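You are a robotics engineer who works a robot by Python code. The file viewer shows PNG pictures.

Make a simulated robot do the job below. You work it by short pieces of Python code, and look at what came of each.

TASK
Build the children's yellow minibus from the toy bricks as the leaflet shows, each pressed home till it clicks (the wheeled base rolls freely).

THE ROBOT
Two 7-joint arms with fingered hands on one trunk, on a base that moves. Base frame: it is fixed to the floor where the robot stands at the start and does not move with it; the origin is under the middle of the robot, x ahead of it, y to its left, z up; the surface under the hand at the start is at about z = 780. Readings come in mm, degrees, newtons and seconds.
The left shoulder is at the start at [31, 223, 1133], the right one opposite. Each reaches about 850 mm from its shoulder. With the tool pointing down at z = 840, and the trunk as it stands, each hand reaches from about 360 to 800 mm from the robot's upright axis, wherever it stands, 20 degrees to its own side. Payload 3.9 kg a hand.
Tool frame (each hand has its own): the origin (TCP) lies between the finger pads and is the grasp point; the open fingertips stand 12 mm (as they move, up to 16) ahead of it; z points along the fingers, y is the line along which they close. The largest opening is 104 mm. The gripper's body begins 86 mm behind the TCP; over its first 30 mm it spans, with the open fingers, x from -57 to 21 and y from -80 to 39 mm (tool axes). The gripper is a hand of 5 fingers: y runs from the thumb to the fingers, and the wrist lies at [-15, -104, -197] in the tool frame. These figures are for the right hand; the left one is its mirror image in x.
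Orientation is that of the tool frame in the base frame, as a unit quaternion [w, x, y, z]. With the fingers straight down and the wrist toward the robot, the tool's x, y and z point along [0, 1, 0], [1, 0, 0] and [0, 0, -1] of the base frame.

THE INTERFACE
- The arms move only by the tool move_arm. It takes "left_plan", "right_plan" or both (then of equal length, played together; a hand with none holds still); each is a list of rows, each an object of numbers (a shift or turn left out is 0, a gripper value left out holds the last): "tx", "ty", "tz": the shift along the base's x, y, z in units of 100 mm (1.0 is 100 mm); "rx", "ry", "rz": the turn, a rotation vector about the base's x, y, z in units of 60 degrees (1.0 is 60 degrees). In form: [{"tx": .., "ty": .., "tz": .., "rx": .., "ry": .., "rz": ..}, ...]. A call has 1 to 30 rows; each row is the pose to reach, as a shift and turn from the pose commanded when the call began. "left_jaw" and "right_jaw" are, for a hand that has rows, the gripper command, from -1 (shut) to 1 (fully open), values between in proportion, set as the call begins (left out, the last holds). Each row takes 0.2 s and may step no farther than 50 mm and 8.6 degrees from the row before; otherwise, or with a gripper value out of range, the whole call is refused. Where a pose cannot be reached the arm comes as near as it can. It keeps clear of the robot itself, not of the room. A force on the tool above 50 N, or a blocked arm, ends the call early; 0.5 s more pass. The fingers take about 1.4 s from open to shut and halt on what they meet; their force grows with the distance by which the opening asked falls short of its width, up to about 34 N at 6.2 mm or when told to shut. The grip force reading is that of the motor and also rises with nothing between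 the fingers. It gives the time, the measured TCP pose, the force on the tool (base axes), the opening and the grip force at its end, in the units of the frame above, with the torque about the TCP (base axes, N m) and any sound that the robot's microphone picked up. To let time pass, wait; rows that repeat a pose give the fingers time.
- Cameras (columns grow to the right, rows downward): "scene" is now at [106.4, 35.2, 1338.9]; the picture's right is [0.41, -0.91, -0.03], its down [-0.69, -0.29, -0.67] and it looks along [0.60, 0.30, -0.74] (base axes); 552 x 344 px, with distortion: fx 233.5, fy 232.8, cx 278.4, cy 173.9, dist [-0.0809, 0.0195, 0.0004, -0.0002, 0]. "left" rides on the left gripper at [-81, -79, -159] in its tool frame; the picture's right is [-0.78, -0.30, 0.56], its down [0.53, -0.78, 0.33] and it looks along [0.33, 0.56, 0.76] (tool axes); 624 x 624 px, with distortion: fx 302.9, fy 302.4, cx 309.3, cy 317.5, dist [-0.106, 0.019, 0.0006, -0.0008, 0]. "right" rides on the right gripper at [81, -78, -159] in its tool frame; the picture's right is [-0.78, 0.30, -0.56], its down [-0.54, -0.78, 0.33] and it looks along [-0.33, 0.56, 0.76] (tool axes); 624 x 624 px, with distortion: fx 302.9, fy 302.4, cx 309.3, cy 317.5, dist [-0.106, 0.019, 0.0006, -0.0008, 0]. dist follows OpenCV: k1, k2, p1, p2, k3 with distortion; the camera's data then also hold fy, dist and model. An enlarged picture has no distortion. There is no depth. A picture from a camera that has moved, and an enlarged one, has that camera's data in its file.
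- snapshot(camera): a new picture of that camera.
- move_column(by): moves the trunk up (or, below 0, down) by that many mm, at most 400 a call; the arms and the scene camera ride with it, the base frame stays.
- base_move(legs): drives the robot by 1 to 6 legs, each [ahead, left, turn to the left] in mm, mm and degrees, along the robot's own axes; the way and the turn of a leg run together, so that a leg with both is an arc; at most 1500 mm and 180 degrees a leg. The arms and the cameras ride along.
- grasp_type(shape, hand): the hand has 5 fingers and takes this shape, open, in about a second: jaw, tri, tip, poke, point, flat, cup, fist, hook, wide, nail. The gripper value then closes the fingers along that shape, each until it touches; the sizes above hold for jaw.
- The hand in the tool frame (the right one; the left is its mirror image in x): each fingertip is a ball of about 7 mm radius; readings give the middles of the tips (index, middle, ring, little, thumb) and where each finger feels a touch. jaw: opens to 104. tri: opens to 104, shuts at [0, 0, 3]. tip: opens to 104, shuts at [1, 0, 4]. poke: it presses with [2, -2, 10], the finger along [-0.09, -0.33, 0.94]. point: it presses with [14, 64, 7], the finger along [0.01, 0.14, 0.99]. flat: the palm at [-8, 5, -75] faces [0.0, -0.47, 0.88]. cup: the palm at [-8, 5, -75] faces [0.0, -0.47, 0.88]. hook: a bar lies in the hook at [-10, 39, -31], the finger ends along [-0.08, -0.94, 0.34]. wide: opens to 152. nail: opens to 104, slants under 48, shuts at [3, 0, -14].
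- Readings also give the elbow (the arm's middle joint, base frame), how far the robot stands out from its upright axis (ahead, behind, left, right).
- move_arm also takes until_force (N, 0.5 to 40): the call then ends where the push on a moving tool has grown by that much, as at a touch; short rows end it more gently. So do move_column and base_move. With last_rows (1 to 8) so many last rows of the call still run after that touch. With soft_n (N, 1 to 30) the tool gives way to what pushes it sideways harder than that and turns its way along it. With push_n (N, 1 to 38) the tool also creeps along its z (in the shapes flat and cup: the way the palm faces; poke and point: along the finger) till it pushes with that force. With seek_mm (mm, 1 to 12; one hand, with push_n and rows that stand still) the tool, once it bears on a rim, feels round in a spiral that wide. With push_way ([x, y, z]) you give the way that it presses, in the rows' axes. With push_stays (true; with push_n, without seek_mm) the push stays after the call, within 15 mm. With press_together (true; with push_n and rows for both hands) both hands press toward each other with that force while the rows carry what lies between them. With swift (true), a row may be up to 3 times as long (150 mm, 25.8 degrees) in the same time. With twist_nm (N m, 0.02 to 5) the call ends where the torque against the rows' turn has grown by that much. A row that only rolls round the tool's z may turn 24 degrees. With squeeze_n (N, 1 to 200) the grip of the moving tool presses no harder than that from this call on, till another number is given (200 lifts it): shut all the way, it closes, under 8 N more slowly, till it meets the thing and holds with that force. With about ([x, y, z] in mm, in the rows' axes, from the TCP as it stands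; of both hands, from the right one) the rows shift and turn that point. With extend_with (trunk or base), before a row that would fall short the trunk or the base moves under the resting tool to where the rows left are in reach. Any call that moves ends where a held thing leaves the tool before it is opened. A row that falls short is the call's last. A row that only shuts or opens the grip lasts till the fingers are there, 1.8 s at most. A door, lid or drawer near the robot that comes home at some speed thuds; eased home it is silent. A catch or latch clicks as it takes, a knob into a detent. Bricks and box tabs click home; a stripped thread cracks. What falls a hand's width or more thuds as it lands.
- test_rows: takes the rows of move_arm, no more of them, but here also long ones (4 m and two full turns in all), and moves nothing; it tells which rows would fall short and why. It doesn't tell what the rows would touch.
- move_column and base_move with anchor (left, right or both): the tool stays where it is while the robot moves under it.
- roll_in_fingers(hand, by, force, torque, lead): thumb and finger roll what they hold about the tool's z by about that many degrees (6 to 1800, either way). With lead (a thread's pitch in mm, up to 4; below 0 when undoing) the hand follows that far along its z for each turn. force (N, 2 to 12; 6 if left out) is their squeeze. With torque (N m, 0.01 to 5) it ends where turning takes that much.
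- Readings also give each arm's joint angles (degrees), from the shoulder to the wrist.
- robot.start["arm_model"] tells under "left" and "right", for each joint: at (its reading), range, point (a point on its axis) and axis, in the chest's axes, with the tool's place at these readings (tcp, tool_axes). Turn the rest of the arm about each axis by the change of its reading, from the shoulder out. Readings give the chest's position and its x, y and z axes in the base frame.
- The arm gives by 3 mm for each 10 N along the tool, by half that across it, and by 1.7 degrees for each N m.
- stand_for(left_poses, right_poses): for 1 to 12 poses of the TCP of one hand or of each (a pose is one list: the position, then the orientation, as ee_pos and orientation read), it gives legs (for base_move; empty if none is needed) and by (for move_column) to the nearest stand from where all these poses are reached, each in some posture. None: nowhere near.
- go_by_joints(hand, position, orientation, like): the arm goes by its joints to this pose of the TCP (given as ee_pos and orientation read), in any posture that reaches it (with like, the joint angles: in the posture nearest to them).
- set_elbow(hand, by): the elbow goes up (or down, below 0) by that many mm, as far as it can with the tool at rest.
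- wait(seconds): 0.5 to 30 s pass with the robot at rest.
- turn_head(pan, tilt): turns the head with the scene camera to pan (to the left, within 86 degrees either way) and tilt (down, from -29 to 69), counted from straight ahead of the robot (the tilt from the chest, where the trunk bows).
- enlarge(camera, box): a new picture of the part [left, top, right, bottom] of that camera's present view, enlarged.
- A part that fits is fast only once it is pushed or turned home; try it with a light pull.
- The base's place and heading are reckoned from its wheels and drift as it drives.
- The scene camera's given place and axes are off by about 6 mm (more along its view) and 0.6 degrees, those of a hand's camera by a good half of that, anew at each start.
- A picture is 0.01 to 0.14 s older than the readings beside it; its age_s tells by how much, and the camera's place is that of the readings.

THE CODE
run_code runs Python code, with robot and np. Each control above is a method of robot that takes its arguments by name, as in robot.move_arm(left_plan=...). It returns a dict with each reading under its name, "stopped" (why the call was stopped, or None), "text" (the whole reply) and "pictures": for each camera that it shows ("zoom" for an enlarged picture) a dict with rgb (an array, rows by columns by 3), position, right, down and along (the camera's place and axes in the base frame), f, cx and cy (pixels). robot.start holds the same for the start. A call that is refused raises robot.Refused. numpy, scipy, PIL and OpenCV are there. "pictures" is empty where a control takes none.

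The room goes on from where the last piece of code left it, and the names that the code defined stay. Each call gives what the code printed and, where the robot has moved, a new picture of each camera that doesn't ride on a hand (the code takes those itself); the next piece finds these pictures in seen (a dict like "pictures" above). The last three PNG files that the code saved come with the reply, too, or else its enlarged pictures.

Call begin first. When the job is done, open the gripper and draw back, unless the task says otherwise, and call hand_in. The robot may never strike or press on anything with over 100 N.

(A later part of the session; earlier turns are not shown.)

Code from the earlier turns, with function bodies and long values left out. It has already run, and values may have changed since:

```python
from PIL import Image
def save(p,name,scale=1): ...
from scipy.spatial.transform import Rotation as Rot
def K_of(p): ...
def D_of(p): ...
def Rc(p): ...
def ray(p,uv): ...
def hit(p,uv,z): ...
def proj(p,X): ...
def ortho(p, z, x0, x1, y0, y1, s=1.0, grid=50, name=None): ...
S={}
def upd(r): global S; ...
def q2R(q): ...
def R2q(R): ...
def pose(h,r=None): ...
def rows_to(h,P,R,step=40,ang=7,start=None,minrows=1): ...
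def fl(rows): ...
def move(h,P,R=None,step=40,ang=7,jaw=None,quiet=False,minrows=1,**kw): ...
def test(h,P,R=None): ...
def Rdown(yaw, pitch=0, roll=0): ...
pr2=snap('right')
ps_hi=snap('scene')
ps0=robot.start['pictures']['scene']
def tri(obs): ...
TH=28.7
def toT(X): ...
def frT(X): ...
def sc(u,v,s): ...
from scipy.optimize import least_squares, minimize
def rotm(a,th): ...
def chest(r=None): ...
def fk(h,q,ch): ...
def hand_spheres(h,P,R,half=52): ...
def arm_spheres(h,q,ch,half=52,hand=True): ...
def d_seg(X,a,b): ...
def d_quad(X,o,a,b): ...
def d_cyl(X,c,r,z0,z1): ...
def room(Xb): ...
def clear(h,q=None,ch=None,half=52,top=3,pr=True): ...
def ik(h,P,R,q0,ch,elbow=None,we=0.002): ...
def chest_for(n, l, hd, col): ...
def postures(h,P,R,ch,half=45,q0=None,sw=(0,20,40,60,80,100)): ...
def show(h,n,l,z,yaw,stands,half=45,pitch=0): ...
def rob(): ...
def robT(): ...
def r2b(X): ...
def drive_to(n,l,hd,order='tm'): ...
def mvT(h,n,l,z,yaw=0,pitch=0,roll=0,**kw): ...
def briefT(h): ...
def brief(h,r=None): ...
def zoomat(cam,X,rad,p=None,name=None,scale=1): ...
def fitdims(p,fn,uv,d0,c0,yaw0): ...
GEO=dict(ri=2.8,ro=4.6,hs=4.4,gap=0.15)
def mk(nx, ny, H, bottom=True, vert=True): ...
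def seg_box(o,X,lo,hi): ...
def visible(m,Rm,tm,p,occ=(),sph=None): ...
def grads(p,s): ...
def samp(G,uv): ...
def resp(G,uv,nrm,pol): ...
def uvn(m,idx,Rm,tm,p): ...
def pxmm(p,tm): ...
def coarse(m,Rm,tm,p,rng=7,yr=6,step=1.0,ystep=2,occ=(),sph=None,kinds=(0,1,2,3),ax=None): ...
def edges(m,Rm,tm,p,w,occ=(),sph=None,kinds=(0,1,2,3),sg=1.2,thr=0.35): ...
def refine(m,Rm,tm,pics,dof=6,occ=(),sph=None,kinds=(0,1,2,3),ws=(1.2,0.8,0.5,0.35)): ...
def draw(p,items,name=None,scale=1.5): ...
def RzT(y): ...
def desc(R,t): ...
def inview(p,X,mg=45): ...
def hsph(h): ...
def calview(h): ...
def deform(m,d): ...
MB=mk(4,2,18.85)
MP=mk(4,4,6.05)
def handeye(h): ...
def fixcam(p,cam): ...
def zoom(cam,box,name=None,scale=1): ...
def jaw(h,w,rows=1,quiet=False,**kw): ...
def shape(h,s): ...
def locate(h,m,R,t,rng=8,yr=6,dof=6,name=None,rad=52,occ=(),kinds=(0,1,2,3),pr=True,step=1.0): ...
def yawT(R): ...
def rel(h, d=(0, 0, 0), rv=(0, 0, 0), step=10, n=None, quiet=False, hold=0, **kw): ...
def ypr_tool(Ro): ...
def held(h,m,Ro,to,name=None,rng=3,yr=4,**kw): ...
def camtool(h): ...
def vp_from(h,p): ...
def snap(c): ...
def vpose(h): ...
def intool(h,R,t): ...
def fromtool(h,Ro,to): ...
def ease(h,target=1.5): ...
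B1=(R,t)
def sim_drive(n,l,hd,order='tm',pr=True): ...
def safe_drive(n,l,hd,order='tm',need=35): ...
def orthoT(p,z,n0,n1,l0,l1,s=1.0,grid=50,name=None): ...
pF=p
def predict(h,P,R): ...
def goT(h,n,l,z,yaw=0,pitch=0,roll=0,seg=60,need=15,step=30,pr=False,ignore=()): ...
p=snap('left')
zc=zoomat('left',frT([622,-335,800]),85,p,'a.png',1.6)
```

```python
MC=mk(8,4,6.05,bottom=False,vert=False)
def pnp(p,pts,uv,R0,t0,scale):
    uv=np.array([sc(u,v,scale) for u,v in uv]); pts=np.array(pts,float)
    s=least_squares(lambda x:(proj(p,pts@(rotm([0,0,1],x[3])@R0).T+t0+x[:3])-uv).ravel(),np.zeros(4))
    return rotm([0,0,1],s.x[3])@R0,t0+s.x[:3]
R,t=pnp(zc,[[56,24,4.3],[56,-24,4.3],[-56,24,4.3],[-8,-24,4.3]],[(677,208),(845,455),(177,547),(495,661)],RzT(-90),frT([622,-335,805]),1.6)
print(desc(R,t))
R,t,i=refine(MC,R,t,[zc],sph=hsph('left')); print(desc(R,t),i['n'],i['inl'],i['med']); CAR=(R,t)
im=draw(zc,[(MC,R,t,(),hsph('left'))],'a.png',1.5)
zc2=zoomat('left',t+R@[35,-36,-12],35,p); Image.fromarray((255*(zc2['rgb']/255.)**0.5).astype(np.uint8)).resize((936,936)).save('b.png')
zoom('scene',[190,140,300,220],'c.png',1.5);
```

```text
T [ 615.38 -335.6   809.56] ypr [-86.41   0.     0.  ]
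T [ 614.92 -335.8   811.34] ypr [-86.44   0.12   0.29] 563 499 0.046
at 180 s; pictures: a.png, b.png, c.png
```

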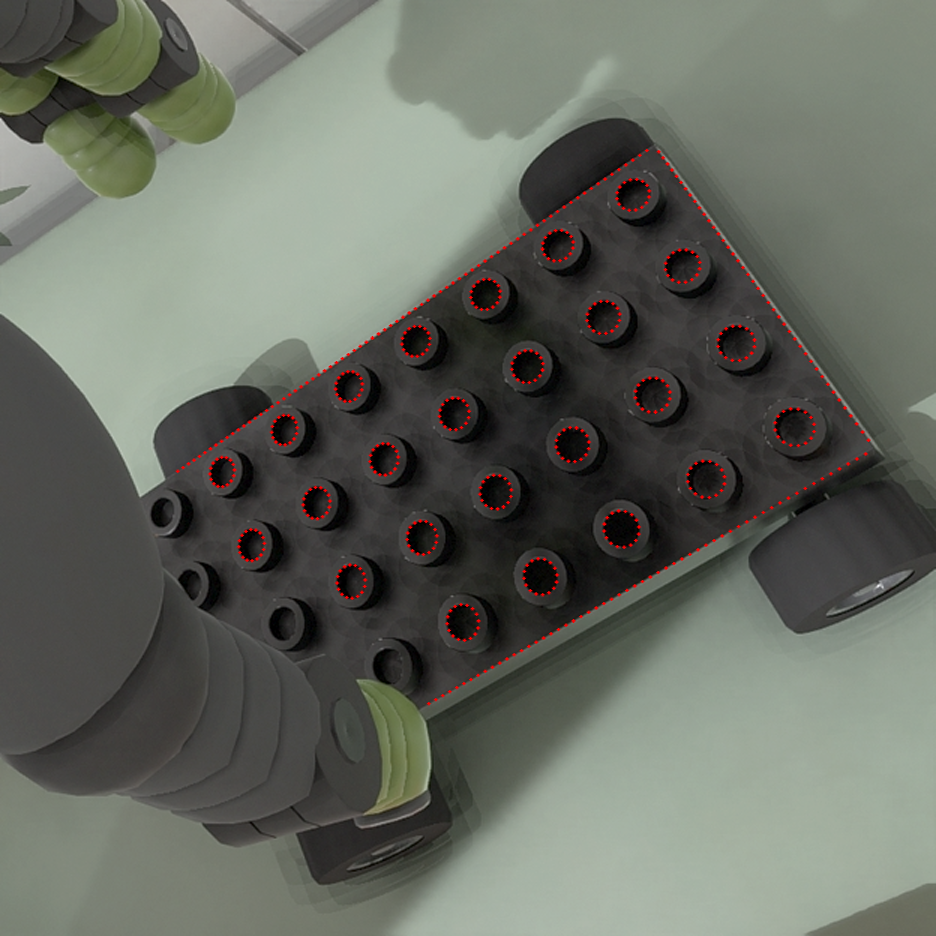

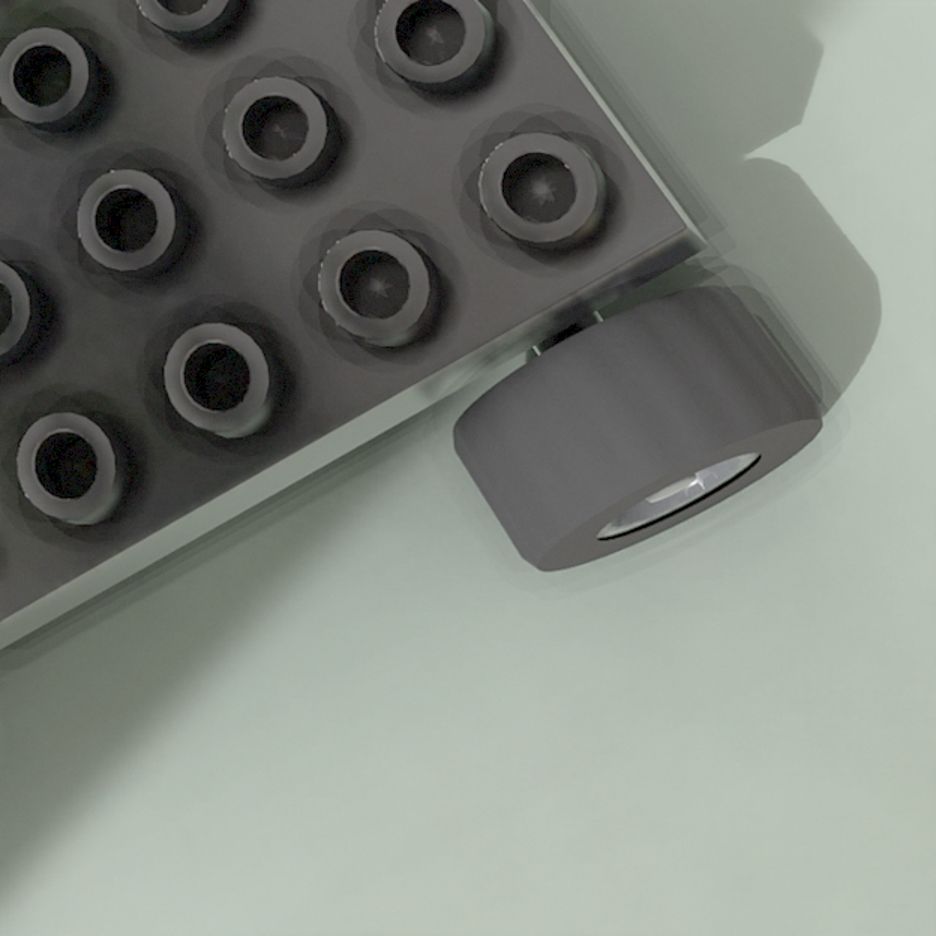

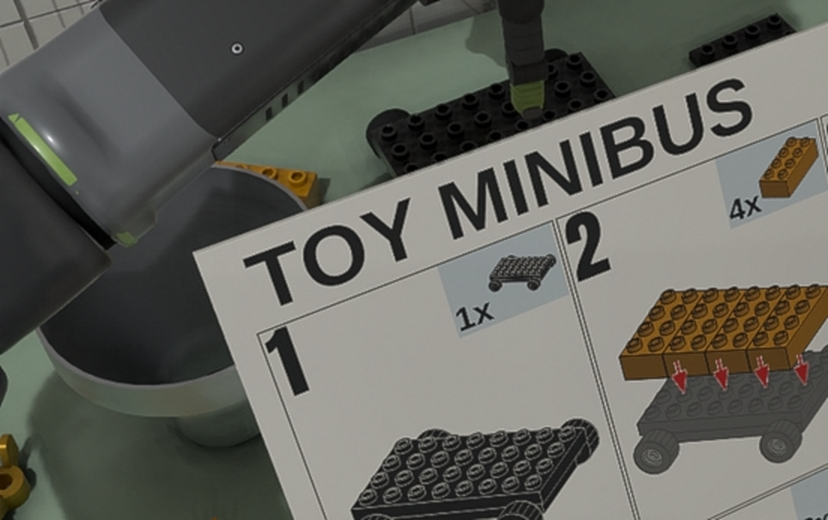

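```python
def hit_plane(p,uv,R,t,axis,val):
    d=ray(p,uv)@R; o=R.T@(p['position']-t); s=(val-o[axis])/d[:,axis]; return o+d*s[:,None]
print(hit_plane(zc2,[sc(300,442,1.5),sc(300,478,1.5),sc(688,230,1.5),sc(707,246,1.5)],*CAR,1,-31.7))
print('wheel',hit_plane(zc2,[sc(678,492,1.5),sc(540,570,1.5),sc(822,420,1.5)],*CAR,1,-50))
c=toT(CAR[1]); yw=yawT(CAR[0])+90
goT('left',c[0]+2,c[1],835,yw,pr=True,seg=30)
R,t,i,z=locate('left',MC,*CAR,rng=4,yr=2,rad=80,name='a.png'); CAR=(R,t); print(intool('left',R,t)[1])
```

```text
[[ 27.   -31.7    1.95]
 [ 22.77 -31.7  -10.4 ]
 [ 63.64 -31.7   -1.2 ]
 [ 63.74 -31.7  -10.01]]
wheel [[ 51.92 -50.     8.67]
 [ 39.41 -50.     6.91]
 [ 63.72 -50.     6.38]]
    [ 617.96 -333.31  858.  ] elb [ 417.55  -41.75 1005.3 ] [(26, 'leaf', 'fore'), (49, 'wall', 'finger')]
    [ 617.06 -337.03  834.3 ] elb [409.63 -46.42 997.8 ] [(26, 'leaf', 'fore'), (49, 'redbar', 'thumb')]
left t 180.7 T [ 617.06 -337.03  834.3 ] yaw 3.7 tilt 0.1 F [-0.36 -0.03  0.2 ] w 83.4 g 0.0 clr (26, 'leaf', 'fore') stop None
  loc T [ 616.47 -336.13  810.78] ypr [-86.4    0.24   0.08] s 3.03 n 499 inl 451 med 0.038
[ 0.97 -1.91 23.11]
at 181 s; pictures: scene, a.png
```

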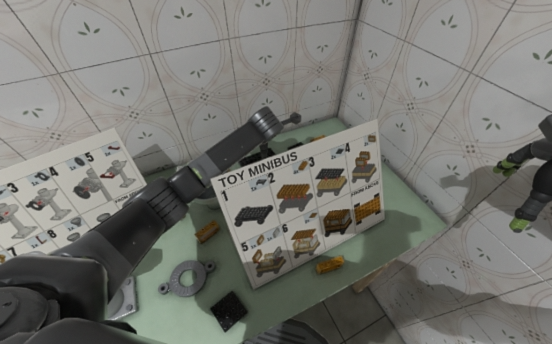

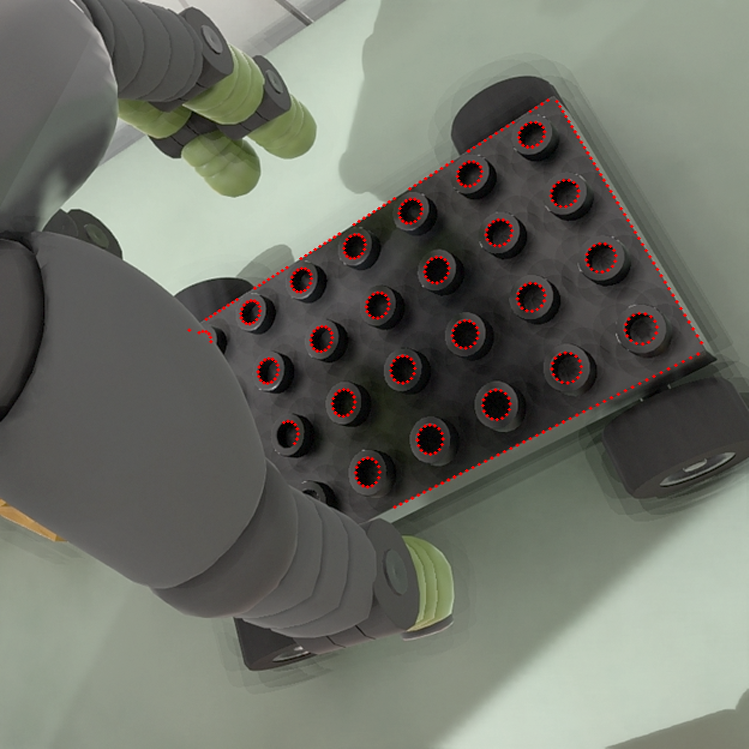

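```python
rel('left',(0,1,-25.5),step=6,until_force=5)
R,t,i,z=locate('left',MC,*CAR,rng=3,yr=2,rad=80); G=intool('left',R,t); print(G[1])
jaw('left',0,squeeze_n=18,rows=2)
G=held('left',MC,*G,rad=80)
rel('left',(0,0,20),step=7)
G=held('left',MC,*G,rad=80,name='a.png')
```

```text
left t 182.1 T [ 616.77 -336.3   809.  ] yaw 3.7 tilt 0.1 F [ 0.96  0.5  -0.2 ] w 83.4 g 0.1 clr (29, 'leaf', 'fore') stop None
  loc T [ 616.11 -335.53  811.24] ypr [-86.38   0.23   0.15] s 2.86 n 448 inl 407 med 0.046
[-0.1  -1.2  -3.14]
left t 184.1 T [ 617.08 -336.36  809.4 ] yaw 3.7 tilt 0.2 F [ 0.42 -0.69  0.6 ] w 55.3 g 18.4 clr (29, 'leaf', 'fore') stop None
   >> left_mean force: [0.08, 0.12, 0.2] | left_touch: [[-9.4, 32.3, 4.5], [9.6, 32.6, 4.2], -, -, [0.0, -30.3, 2.6]] | right_mean force: [0.03, -0.05, 0.07]
  held: t [ 0.55 -0.1  -2.82] ypr [-90.37   0.14  -0.1 ] n 423 inl 372 med 0.046
left t 185.2 T [ 615.65 -335.23  828.3 ] yaw 3.7 tilt 0.0 F [ 0.06  0.31 -1.6 ] w 55.0 g 17.8 clr (27, 'leaf', 'fore') stop None
   >> left_touch: [[-8.7, 31.6, 4.2], [8.6, 31.6, 4.1], -, -, [0.1, -30.5, 2.9]]
  held: t [ 0.51  0.   -2.83] ypr [-90.42   0.49  -0.44] n 429 inl 381 med 0.043
at 185 s; pictures: scene, a.png
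```

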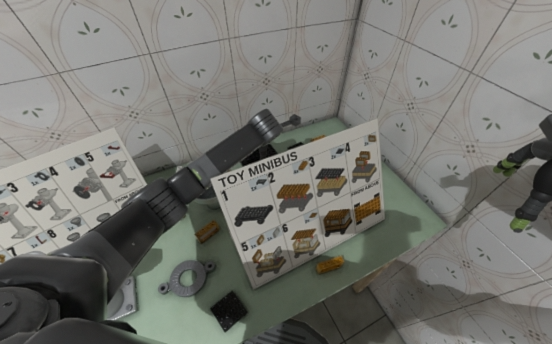

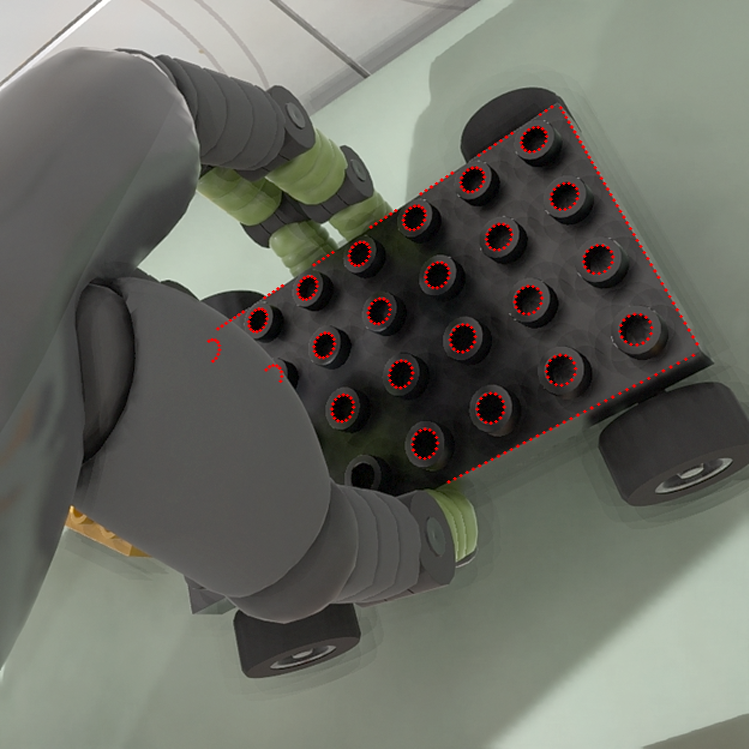

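```python
ok=goT('left',615,-335,920,0,step=20) and goT('left',590,-330,1030,-15,step=25)
if ok:
    r=upd(robot.move_column(by=60)); brief('left')
    ok=goT('left',560,-310,1180,-25,step=25) and goT('left',460,-237,1180,-40,step=25)
G=held('left',MC,*G,rad=80)
if ok: safe_drive(-240,10,0,'mt'); upd(robot.turn_head(pan=0,tilt=52)); G=held('left',MC,*G,rad=80,name='a.png')
```

```text
left t 187.4 T [ 613.08 -335.76  922.2 ] yaw 0.2 tilt 0.3 F [0.11 0.62 0.1 ] w 55.0 g 18.2 clr (23, 'leaf', 'fore') stop None
   >> left_touch: [[-9.1, 31.9, 3.8], [8.4, 31.7, 3.9], -, -, [0.4, -30.9, 3.1]]
left t 189.5 T [ 589.53 -330.05 1031.3 ] yaw -14.9 tilt 0.2 F [-0.65 -0.56 -0.5 ] w 54.9 g 17.9 clr (56, 'leaf', 'fore') stop None
   >> left_touch: [[-8.5, 31.7, 4.4], [8.2, 32.0, 4.2], -, -, [0.6, -32.0, 3.4]]
left t 190.9 T [ 588.64 -329.8  1090.7 ] yaw -14.9 tilt 0.3 F [ 0.65 -0.7  -0.8 ] w 54.8 g 17.7 clr (37, 'leaf', 'elbow') stop None
   >> left_touch: [[-7.8, 32.0, 4.1], [7.4, 32.6, 4.4], -, -, [-0.4, -31.8, 2.3]]
left t 192.6 T [ 559.22 -308.56 1180.8 ] yaw -24.7 tilt 0.1 F [-0.16 -0.71 -0.5 ] w 54.8 g 17.7 clr (99, 'leaf', 'elbow') stop None
   >> left_touch: [[-7.3, 32.4, 4.1], [8.3, 32.2, 3.5], -, -, [0.5, -32.0, 3.5]]
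left t 195.5 T [ 459.3  -236.41 1180.  ] yaw -40.4 tilt 0.1 F [ 0.03 -0.36 -0.4 ] w 54.9 g 18.1 clr (117, 'leaf', 'thumb') stop None
   >> left_touch: [[-8.9, 32.4, 4.4], [9.3, 33.1, 4.2], -, -, [0.7, -31.0, 3.4]]
  held: t [ 0.63 -0.02 -3.18] ypr [-91.22   0.43  -0.4 ] n 424 inl 373 med 0.051
  sim {'left': (95, 'mill', 'elbow'), 'right': (71, 'rwall', 'elbow')}
drive [[-265.0, -59.7, 0.0], [0.0, 0.0, 39.9]] -> [-245.      8.95    0.6 ] stop None out [497.0, 322.0, 520.0, 596.0]
  held: t [ 0.43  0.01 -2.93] ypr [-90.66   0.48  -0.26] n 422 inl 380 med 0.049
at 200 s; pictures: scene, a.png
```

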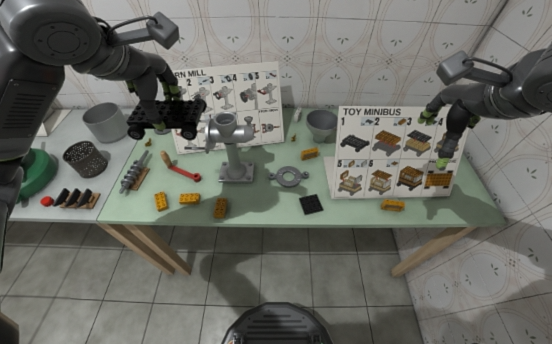

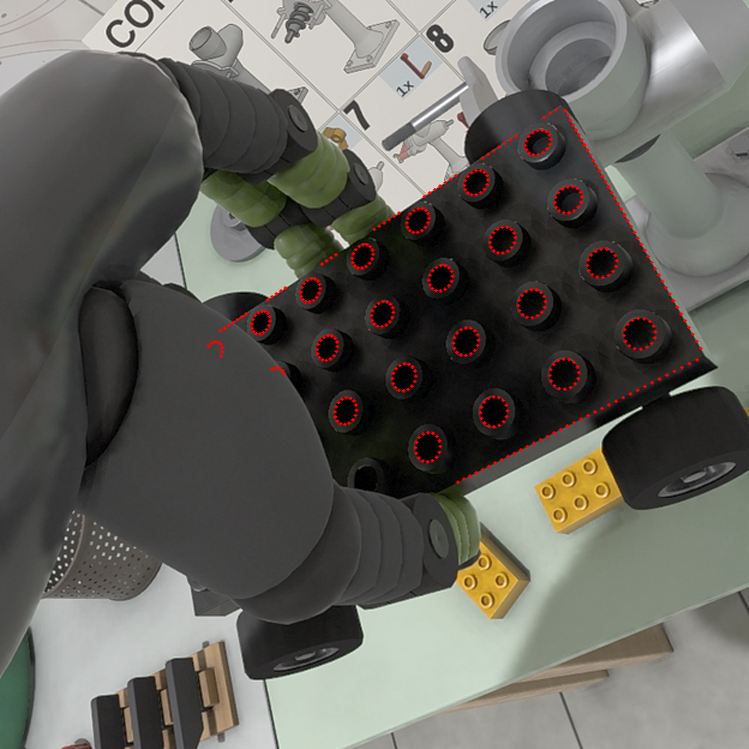

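```python
goT('left',185,150,1150,0,step=25)
r=upd(robot.move_column(by=-110)); brief('left'); brief('right')
goT('left',205,60,900,0,step=25)
R,t,i,z=locate('left',MP,RzT(-75),frT([221,-96,786]),rng=12,yr=4,name='a.png',step=1.5)
save(snap('left'),'b.png',1.3)
```

```text
left t 202.8 T [ 183.86  149.24 1147.7 ] yaw -0.3 tilt 0.3 F [-0.15  0.77 -1.  ] w 55.1 g 18.3 clr (141, 'mill', 'finger') stop None
   >> left_touch: [[-9.4, 32.9, 3.5], [9.1, 32.3, 4.2], -, -, [-0.1, -30.4, 2.8]]
left t 204.7 T [ 182.83  149.24 1040.8 ] yaw -0.3 tilt 0.3 F [-0.54 -0.16 -0.3 ] w 55.1 g 17.9 clr (82, 'mill', 'finger') stop None
   >> left_touch: [[-9.1, 32.1, 3.9], [9.6, 31.7, 4.2], -, -, [-0.2, -31.2, 2.9]]
right t 204.7 T [ 135.64 -275.14 1050.1 ] yaw -9.6 tilt 0.0 F [ 0.16 -0.54 -0.1 ] w 102.1 g 0.1 clr (157, 'leaf', 'finger') stop None
   >> left_touch: [[-9.1, 32.1, 3.9], [9.6, 31.7, 4.2], -, -, [-0.2, -31.2, 2.9]]
left t 207.9 T [204.23  59.43 898.7 ] yaw 0.2 tilt 0.2 F [-0.86 -0.33 -0.1 ] w 54.7 g 18.3 clr (67, 'mill', 'finger') stop None
   >> left_touch: [[-8.7, 31.8, 3.6], [8.6, 31.9, 4.5], -, -, [-0.2, -31.5, 3.2]]
  loc T [221.84 -96.59 784.67] ypr [-75.04  -0.05   0.16] s 2.68 n 505 inl 425 med 0.056
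at 208 s; pictures: scene, a.png, b.png
```

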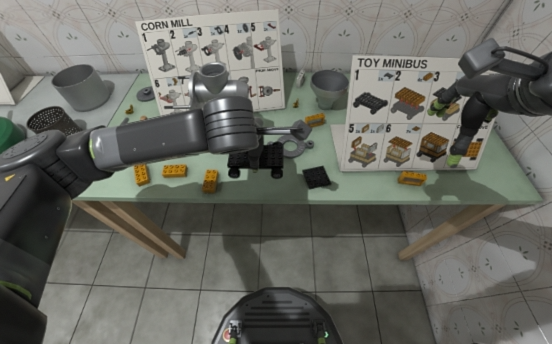

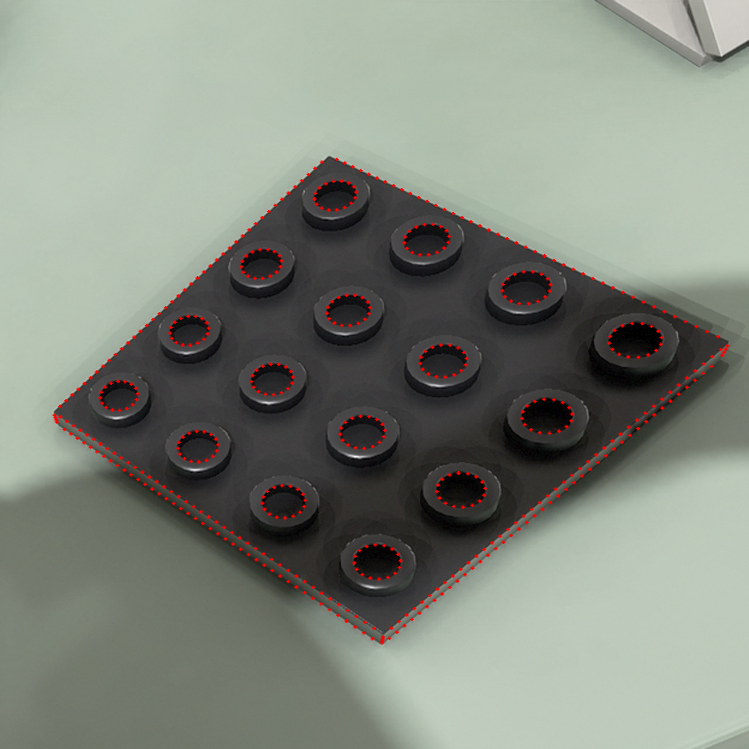

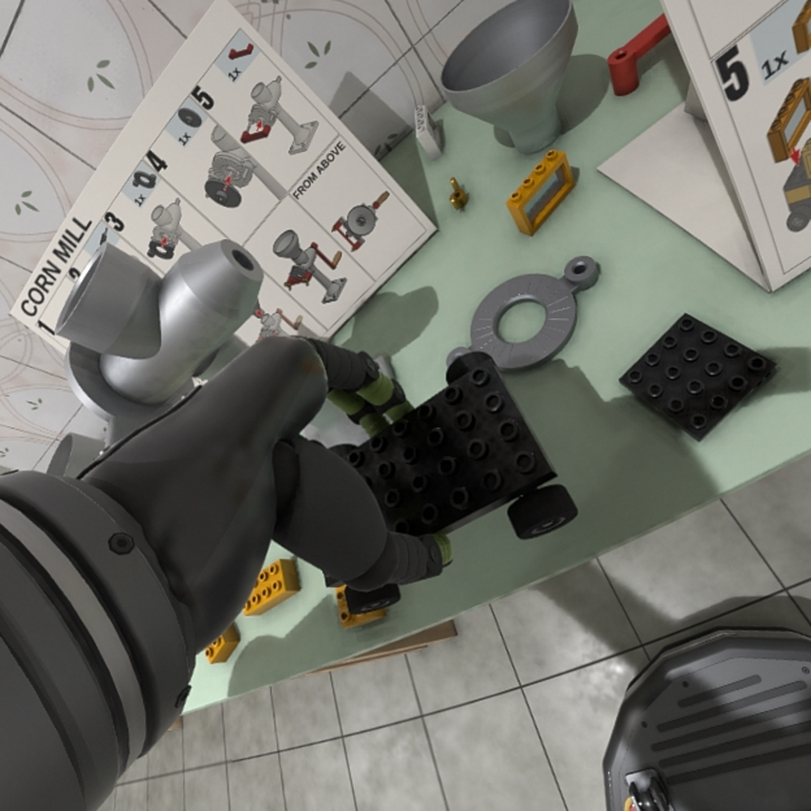

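```python
goT('left',222,45,820,0.6,step=20)
rel('left',(0,0,-16),step=2,until_force=3)
G=held('left',MC,*G,rad=80); Rw,tw=fromtool('left',*G)
jaw('left',84,rows=2)
rel('left',(0,0,45),step=10)
R,t,i,z=locate('left',MC,Rw,tw,rng=5,yr=2,rad=80,name='a.png'); CAR=(R,t)
```

```text
left t 210.2 T [222.96  45.75 819.8 ] yaw 0.4 tilt 0.4 F [-0.69 -0.42 -1.3 ] w 54.7 g 18.4 clr (68, 'mill', 'finger') stop None
   >> left_touch: [[-7.3, 31.7, 4.6], [9.9, 31.9, 3.8], -, -, [-0.5, -31.3, 3.0]]
left t 212.4 T [220.88  45.07 808.6 ] yaw 0.3 tilt 0.5 F [-0.88 -0.77  1.8 ] w 54.5 g 18.2 clr (69, 'mill', 'finger') stop stopped in row 8 (left hand): the force on the tool changed by as much as was asked; the commanded pose now lies on the row's line, as far along as the tool got
   >> left_touch: [[-7.8, 31.5, 3.4], [8.6, 32.1, 3.2], -, -, [-0.2, -32.4, 2.9]]
  held: t [ 0.52 -0.2  -3.41] ypr [-90.68   0.48  -0.02] n 417 inl 350 med 0.053
left t 214.5 T [221.28  44.96 808.6 ] yaw 0.8 tilt 0.4 F [-0.13  0.18 -0.3 ] w 84.7 g 0.1 clr (64, 'mill', 'finger') stop None
   >> left_mean force: [-0.25, 0.03, 0.19] | right_mean force: [0.09, -0.08, -0.19]
left t 216.1 T [220.62  46.46 854.7 ] yaw 0.8 tilt 0.4 F [ 0.54  0.16 -0.7 ] w 84.7 g 0.1 clr (56, 'mill', 'finger') stop None
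  loc T [221.7   47.16 810.93] ypr [-90.51   0.09   0.24] s 3.02 n 540 inl 482 med 0.05
at 216 s; pictures: scene, a.png
```

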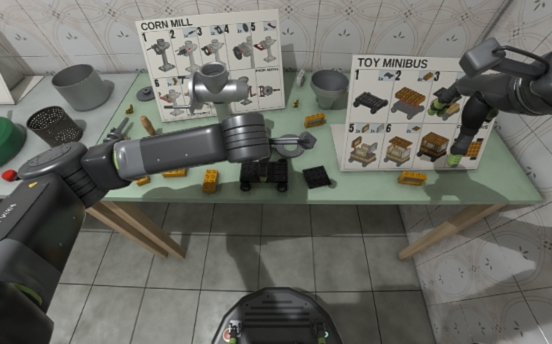

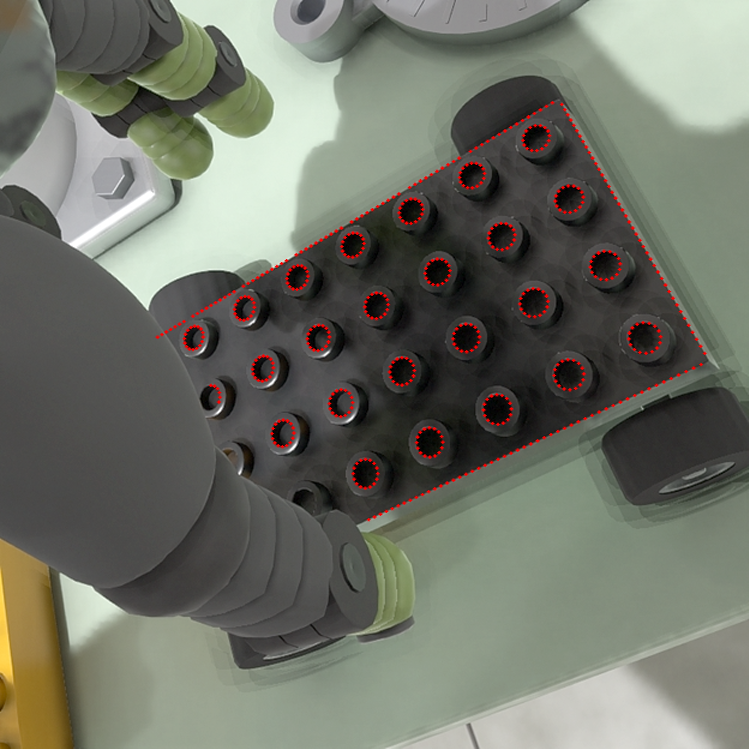

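```python
def compose(parts):
    # parts: list of (model, x, y, ztop, yawdeg) in the car frame
    out={k:[] for k in ('X','T','pol','N1','N2','kind')}; st=[]; boxes=[]
    for m,x,y,z,yw in parts:
        R=rotm([0,0,1],np.radians(yw)); t=np.array([x,y,z],float)
        out['X'].append(m['X']@R.T+t)
        for k in ('T','N1','N2'): out[k].append(m[k]@R.T)
        out['pol'].append(m['pol']); out['kind'].append(m['kind'])
        st.append(np.c_[m['studs'],np.zeros(len(m['studs']))]@R.T+t)
        e=np.abs(R@[m['a'],m['b'],0]); boxes.append((t+[-e[0]+.25,-e[1]+.25,-m['H']+.1],t+[e[0]-.25,e[1]-.25,-0.25]))
    o={k:np.concatenate(v) for k,v in out.items()}; o['studs3']=np.concatenate(st); o['boxes']=boxes; o['H']=-2*max(p[3] for p in parts)+4 if False else 4-2*max(p[3] for p in parts)*0.8
    keep=np.ones(len(o['X']),bool)
    for lo,hi in boxes: keep&=~((o['X']>lo-[0,0,0.6])&(o['X']<hi)).all(1)
    for k in out: o[k]=o[k][keep]
    return o
_vis0=visible if 'vis_single' not in globals() else vis_single
vis_single=_vis0
def visible(m,Rm,tm,p,occ=(),sph=None):
    if 'boxes' not in m: return vis_single(m,Rm,tm,p,occ,sph)
    o=Rm.T@(p['position']-tm); X=m['X']; v=o-X; vn=v/np.linalg.norm(v,axis=1)[:,None]
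    ok=((vn*m['N1']).sum(1)>0.08)|((vn*m['N2']).sum(1)>0.08)
    for lo,hi in m['boxes']: ok&=~seg_box(o,X+vn*0.3,lo,hi)
    for zl in np.unique(np.round(m['studs3'][:,2],2)):
        s=m['studs3'][np.abs(m['studs3'][:,2]-zl)<0.01,:2]
        for zz in (0.3,0.65,1.0):
            t=(zl+GEO['hs']*zz-X[:,2])/v[:,2]; Y=X[:,:2]+v[:,:2]*t[:,None]
            d=np.linalg.norm(Y[:,None]-s[None],axis=2).min(1); ok&=~((t>1e-3)&(d<GEO['ro']+0.7))
    W=X@Rm.T+tm
    for (Ro,to,lo,hi) in occ: ok&=~seg_box(Ro.T@(p['position']-to),(W-to)@Ro,lo,hi)
    if sph is not None:
        for c,r in zip(*sph):
            d=W-p['position']; t=np.clip(((c-p['position'])@d.T)/(d*d).sum(1),0,1)
            ok&=np.linalg.norm(p['position']+d*t[:,None]-c,axis=1)>r
    uv=proj(p,W); H_,W_=p['rgb'].shape[:2]
    return ok&(uv[:,0]>6)&(uv[:,0]<W_-6)&(uv[:,1]>6)&(uv[:,1]<H_-6)
def hsph(h):
    P,R=vpose(h); ft=np.array(S[h+'_fingertips']); half=max((ft[0,1]-ft[4,1])/2-7,5) if S[h+'_shape'] in ('tri','tip','jaw','nail') else 10
    C,r=hand_spheres(h,P,R,half); keep=np.r_[0:6,9:13,13:19]; return C[keep],r[keep]
PARTS=[(MC,0,0,0,0)]; MCAR=compose(PARTS)
def occ_of(m,R,t): return (R,t,[-m['a']-.6,-m['b']-.6,-m['H']-.6],[m['a']+.6,m['b']+.6,GEO['hs']])
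def see_car(h,occ=(),rng=0,name=None,p=None,dof=6,pr=True,yr=2):
    global CAR
    p=p or snap(h); sph=hsph(h); R,t=CAR
    v=visible(MCAR,R,t,p,occ,sph); X=MCAR['X'][v]; zs=[]
    for half in (X[:,0]<np.median(X[:,0]),X[:,0]>=np.median(X[:,0])):
        uv=proj(p,X[half]@R.T+t); lo=uv.min(0); hi=uv.max(0); c=(lo+hi)/2; w=min(max((hi-lo).max()/2+8,52),312); c=np.clip(c,w,624-w)
        zs.append(zoom(h,[int(c[0]-w),int(c[1]-w),int(c[0]-w)+int(2*w),int(c[1]-w)+int(2*w)]))
    if rng>0:
        cand=[coarse(MCAR,R,t,z,rng=rng,yr=yr,occ=occ,sph=sph) for z in zs]; R,t,_=max(cand,key=lambda c:c[2])
    R,t,i=refine(MCAR,R,t,zs,dof=dof,occ=occ,sph=sph)
    if pr: print('  car',desc(R,t),'n',i['n'],'inl',i['inl'],'med',i['med'])
    if name: Image.fromarray(np.hstack([draw(z,[(MCAR,R,t,occ,sph)],None,1.0) for z in zs])).save(name)
    if i['inl']>0.55*i['n'] and i['inl']>80: CAR=(R,t)
    else: print('  CAR FIT DOUBTFUL')
    return R,t,i
def err_of(Rh,th,slot):
    # slot: x,y,ztop,yaw in car frame; returns position and rotation error in the car frame
    R,t=CAR; d=R.T@(th-t)-slot[:3]; best=None
    for k in range(4):
        Rs=R@rotm([0,0,1],np.radians(slot[3]+90*k)); rv=R.T@Rot.from_matrix(Rh@Rs.T).as_rotvec(degrees=True)
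        if best is None or np.linalg.norm(rv)<np.linalg.norm(best): best=rv
    return d,best
def measure(h,m,slot,name=None,rng=2,crng=2,dof=6):
    global G
    Rh,th,i,z=locate(h,m,*fromtool(h,*G),rng=rng,yr=2,pr=False); 
    if i['inl']>0.6*i['n']: G=intool(h,Rh,th)
    occ=[occ_of(m,Rh,th)]; Rc_,tc_,ic=see_car(h,occ,rng=crng,pr=False,dof=dof)
    d,rv=err_of(Rh,th,slot); db=d+np.cross(np.radians(rv),[0,0,-m['H']])
    print('  err bottom xy %s gap %.2f rot %s | held %d/%d car %d/%d | car %s | G %s'%(db[:2],d[2],rv,i['inl'],i['n'],ic['inl'],ic['n'],desc(*CAR),G[1]))
    if name:
        p=snap(h); zz=zoomat(h,th-[0,0,m['H']/2],70,p); sph=hsph(h); draw(zz,[(m,Rh,th,(),sph),(MCAR,*CAR,occ,sph)],name,1.5)
    return Rh,th,d,rv,db
def correct(h,th,d,rv,gap,rot=(1,1,1),quiet=True,**kw):
    R,t=CAR; P,_=vpose(h); rv=rv*np.array(rot); dR=Rot.from_rotvec(-(R@rv),degrees=True).as_matrix()
    tn=th-R@(d-[0,0,gap]); Pn=tn+dR@(P-th)
    return rel(h,toT(Pn-P),toT(-(R@rv)),step=6,quiet=quiet,**kw)
def align(h,m,slot,gap,it=4,tol=0.3,rot=(1,1,1),name='a.png',dof=6):
    for k in range(it+1):
        Rh,th,d,rv,db=measure(h,m,slot,dof=dof)
        if (np.abs(db[:2]).max()<tol and abs(d[2]-gap)<1.2 and abs(rv[2])<0.35 and np.abs(rv*np.array(rot))[:2].max()<0.7) or k==it: break
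        r=correct(h,th,d,rv,gap,rot)
        if r['stopped']: break
    if name:
        p=snap(h); zz=zoomat(h,th-[0,0,m['H']/2],70,p); sph=hsph(h); draw(zz,[(m,Rh,th,(),sph),(MCAR,*CAR,[occ_of(m,Rh,th)],sph)],name,1.5)
    return d,rv,db
def pick(h,m,R,t,yaw_off=0,ztop=-3,yc=-1,w=80,squeeze=30,hover=24,lift=20,name='a.png',xc=0,rng=8,yr=6,need=15,ignore=()):
    # the hand is already near; ztop: the part's top face in the tool frame
    global G
    R,t,i,z=locate(h,m,R,t,rng=rng,yr=yr,name=name)
    if i['inl']<0.6*i['n'] or i['inl']<100: print('BAD FIT'); return False
    yw=yawT(R)+yaw_off; Rt=Rdown(yw+TH); c=toT(t-Rt@[xc,yc,ztop+hover])
    if not goT(h,*c,yw,step=15,need=need,ignore=ignore): return False
    R,t,i,z=locate(h,m,R,t,rng=4,yr=2,name=name)
    if i['inl']<0.6*i['n'] or i['inl']<100: print('BAD FIT'); return False
    P,Rn=vpose(h); Rt=Rdown(yawT(R)+yaw_off+TH); d=toT(t-Rt@[xc,yc,ztop]-P); rv=toT(Rot.from_matrix(Rt@Rn.T).as_rotvec(degrees=True))
    if np.linalg.norm(d[:2])>1.5: rel(h,(d[0],d[1],0),rv,quiet=True); d[:2]=0; rv*=0
    r=rel(h,d,rv,step=6,until_force=5,quiet=True)
    if r['stopped']: return False
    G=intool(h,R,t); print('  before grip',G[1])
    jaw(h,0,squeeze_n=squeeze,rows=2)
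    G=held(h,m,*G); rel(h,(0,0,lift),step=7,quiet=True); G=held(h,m,*G,name=name); return True
see_car('left',rng=2,name='b.png')
jaw('left',80,quiet=True)
goT('left',200,195,850,-1.5)
pick('left',MB,*B1)
```

```text
car T [221.62  47.12 810.97] ypr [-90.52   0.04   0.13] n 740 inl 706 med 0.035
left t 220.3 T [199.14 195.48 850.1 ] yaw -1.6 tilt 0.1 F [ 0.53 -0.29 -0.5 ] w 80.3 g 0.0 clr (37, 'mill', 'finger') stop None
  loc T [203.2  193.91 798.61] ypr [-1.73 -0.04 -0.06] s 2.66 n 347 inl 340 med 0.027
left t 221.3 T [205.01 194.55 819.  ] yaw -1.6 tilt 0.3 F [-0.77 -0.37  0.2 ] w 80.3 g 0.0 clr (49, 'mill', 'hand') stop None
  loc T [202.66 193.09 799.12] ypr [-1.68 -0.07 -0.07] s 2.83 n 310 inl 306 med 0.029
  before grip [-0.78 -0.88 -4.12]
left t 225.6 T [203.34 192.96 795.7 ] yaw -1.8 tilt 0.4 F [0.32 0.17 0.9 ] w 53.4 g 30.3 clr (62, 'mill', 'hand') stop None
   >> left_mean force: [0.05, -0.01, 0.28] | left_touch: [[-8.6, 30.3, 4.7], [8.3, 31.2, 3.9], -, -, [0.4, -33.9, 3.2]] | right_mean force: [0.11, 0.23, 0.26]
  held: t [ 0.32 -1.45 -2.97] ypr [0.32 0.06 0.54] n 256 inl 228 med 0.039
  held: t [ 0.15 -2.09 -3.24] ypr [-0.31 -0.15  0.41] n 253 inl 242 med 0.03
at 227 s; pictures: scene, b.png, a.png
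```

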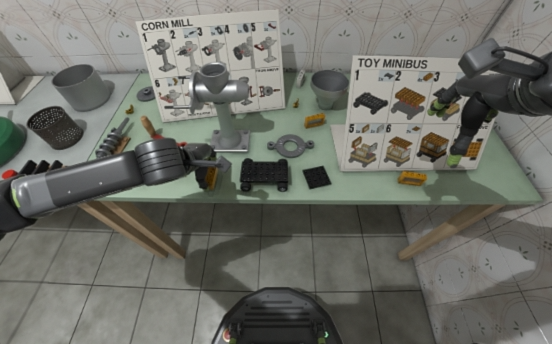

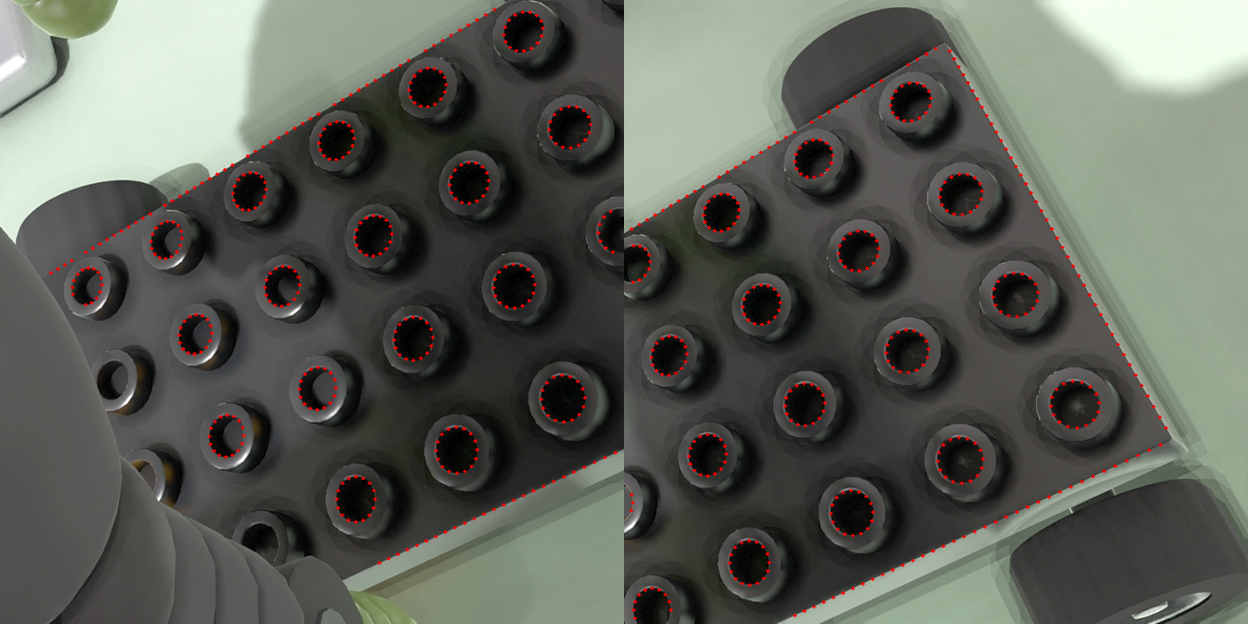

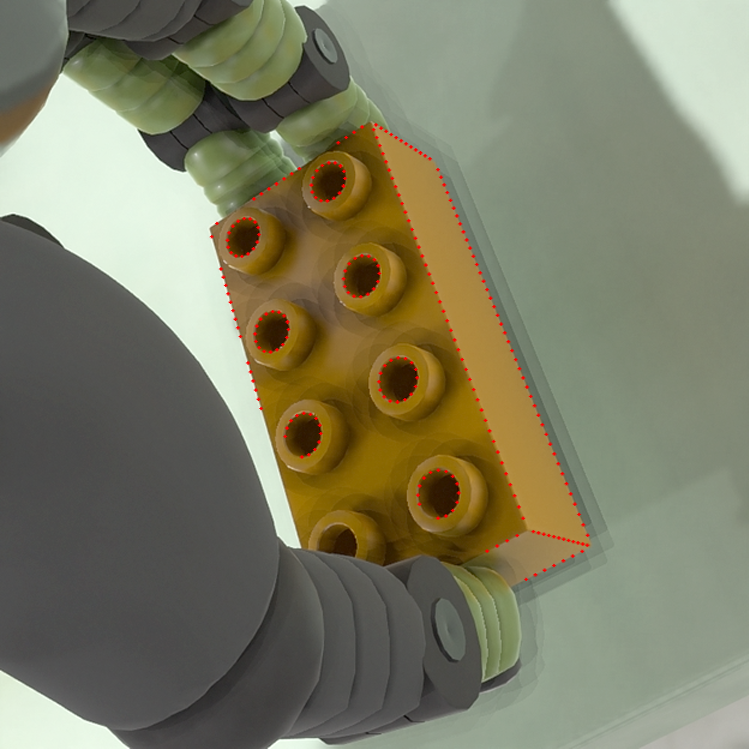

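```python
def over(h,slot,gap,yaw,step=20,need=15):
    # put the held part over the slot; yaw = rough hand yaw
    R,t=CAR; Rt=Rdown(yaw+TH); best=None
    for k in range(4):
        Rs=R@rotm([0,0,1],np.radians(slot[3]+90*k)); Rk=Rs@G[0].T; e=Rot.from_matrix(Rk@Rt.T).magnitude()
        if best is None or e<best[0]: best=(e,Rk)
    Rk=best[1]; yw=np.degrees(np.arctan2(Rk[1,1],Rk[0,1]))-TH
    P=t+R@(np.array(slot[:3],float)+[0,0,gap])-Rdown(yw+TH)@G[1]
    return goT(h,*toT(P),yw,step=step,need=need)
slot=np.array([16,0,19.2,90.])
goT('left',205,180,860,0,step=20)
over('left',slot,25,0)
Rh,th,d,rv,db=measure('left',MB,slot,crng=4)
correct('left',th,d,rv,8)
align('left',MB,slot,8)
```

```text
left t 227.7 T [204.81 179.39 861.4 ] yaw 0.1 tilt 0.2 F [0.38 0.48 0.3 ] w 49.7 g 29.8 clr (30, 'mill', 'finger') stop None
   >> left_touch: [[-7.5, 30.3, 4.6], [8.5, 30.2, 4.2], -, -, [-0.5, -32.7, 3.3]]
left t 232.4 T [222.62  31.8  853.3 ] yaw -0.0 tilt 0.3 F [0.3  0.75 0.7 ] w 50.0 g 29.8 clr (65, 'mill', 'finger') stop None
   >> left_touch: [[-7.6, 29.6, 3.9], [9.1, 30.0, 4.3], -, -, [0.3, -33.0, 2.9]]
  err bottom xy [-1.31 -0.33] gap 25.22 rot [0.23 0.35 0.28] | held 245/252 car 495/506 | car T [222.27  46.43 811.15] ypr [-90.57   0.11   0.03] | G [ 0.07 -2.18 -3.23]
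  err bottom xy [ 0.84 -0.25] gap 8.10 rot [-0.23  0.1  -0.13] | held 238/252 car 396/407 | car T [221.37  46.8  812.03] ypr [-90.5   -0.11   0.27] | G [ 0.06 -2.21 -3.29]
  err bottom xy [ 0.9  -0.23] gap 8.14 rot [-0.17  0.03 -0.14] | held 243/253 car 391/409 | car T [221.29  46.74 812.08] ypr [-90.5   -0.06   0.23] | G [ 0.06 -2.2  -3.28]
  err bottom xy [-1.14  0.16] gap 7.84 rot [-0.22  0.13  0.37] | held 243/252 car 397/417 | car T [222.56  45.81 811.41] ypr [-90.59  -0.17   0.38] | G [ 0.05 -2.21 -3.3 ]
  err bottom xy [-0.18 -0.42] gap 7.67 rot [ 0.08 -1.01  0.27] | held 244/253 car 392/409 | car T [221.29  46.77 809.59] ypr [-90.53  -0.05   0.21] | G [ 0.23 -2.16 -3.15]
  err bottom xy [ 0.66 -0.04] gap 7.55 rot [-0.04 -0.5   0.27] | held 240/252 car 400/415 | car T [222.31  46.53 811.39] ypr [-90.65  -0.04   0.3 ] | G [ 0.2  -2.19 -3.19]
at 235 s; pictures: scene, a.png
```

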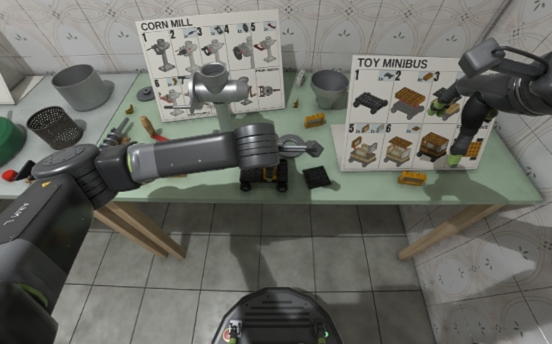

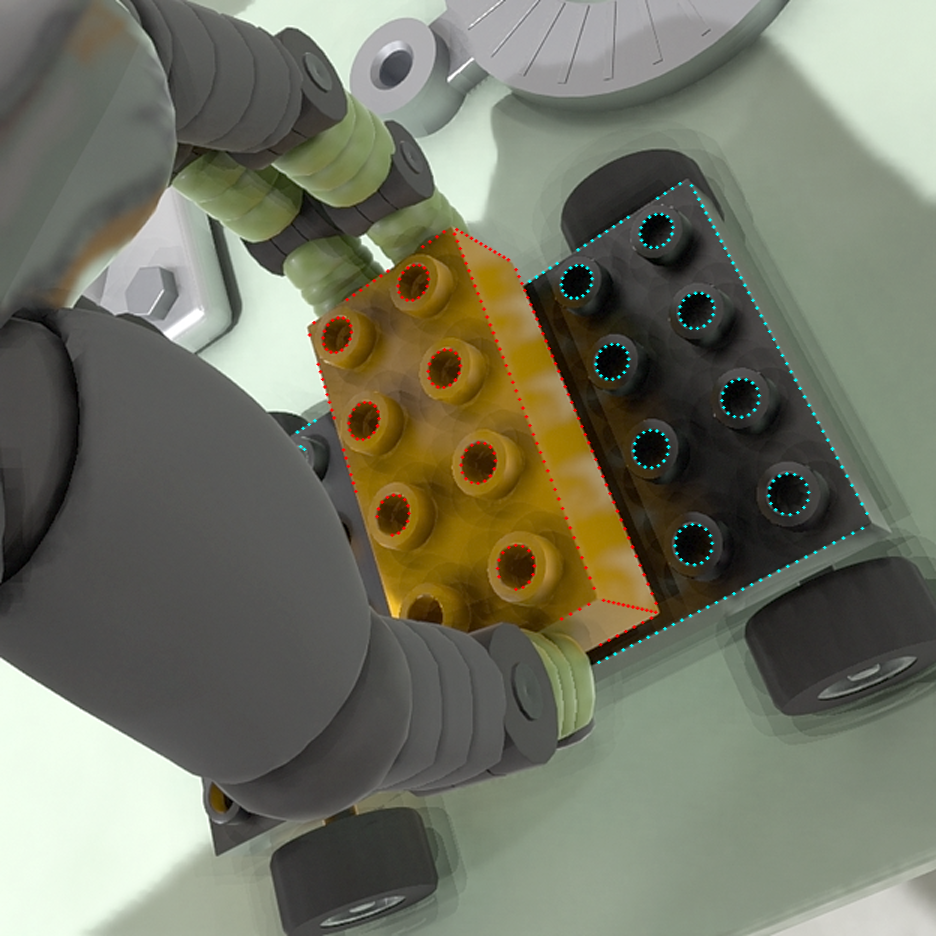

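```python
r=rel('left',(0,0,-10),step=1,until_force=3)
measure('left',MB,slot,name='a.png');
```

```text
left t 237.1 T [223.61  29.66 832.4 ] yaw -0.6 tilt 0.6 F [ 0.22 -0.23  0.8 ] w 49.6 g 30.2 clr (77, 'mill', 'finger') stop stopped in row 7 (left hand): the force on the tool changed by as much as was asked; the commanded pose now lies on the row's line, as far along as the tool got
   >> left_touch: [[-7.4, 30.0, 3.8], [8.6, 29.7, 4.2], -, -, [0.3, -33.1, 3.5]]
  err bottom xy [ 1.19 -0.31] gap 4.32 rot [-0.12  0.26  0.33] | held 236/254 car 386/406 | car T [222.46  46.68 812.44] ypr [-90.64  -0.15   0.41] | G [ 0.21 -2.12 -3.12]
at 237 s; pictures: scene, a.png
```

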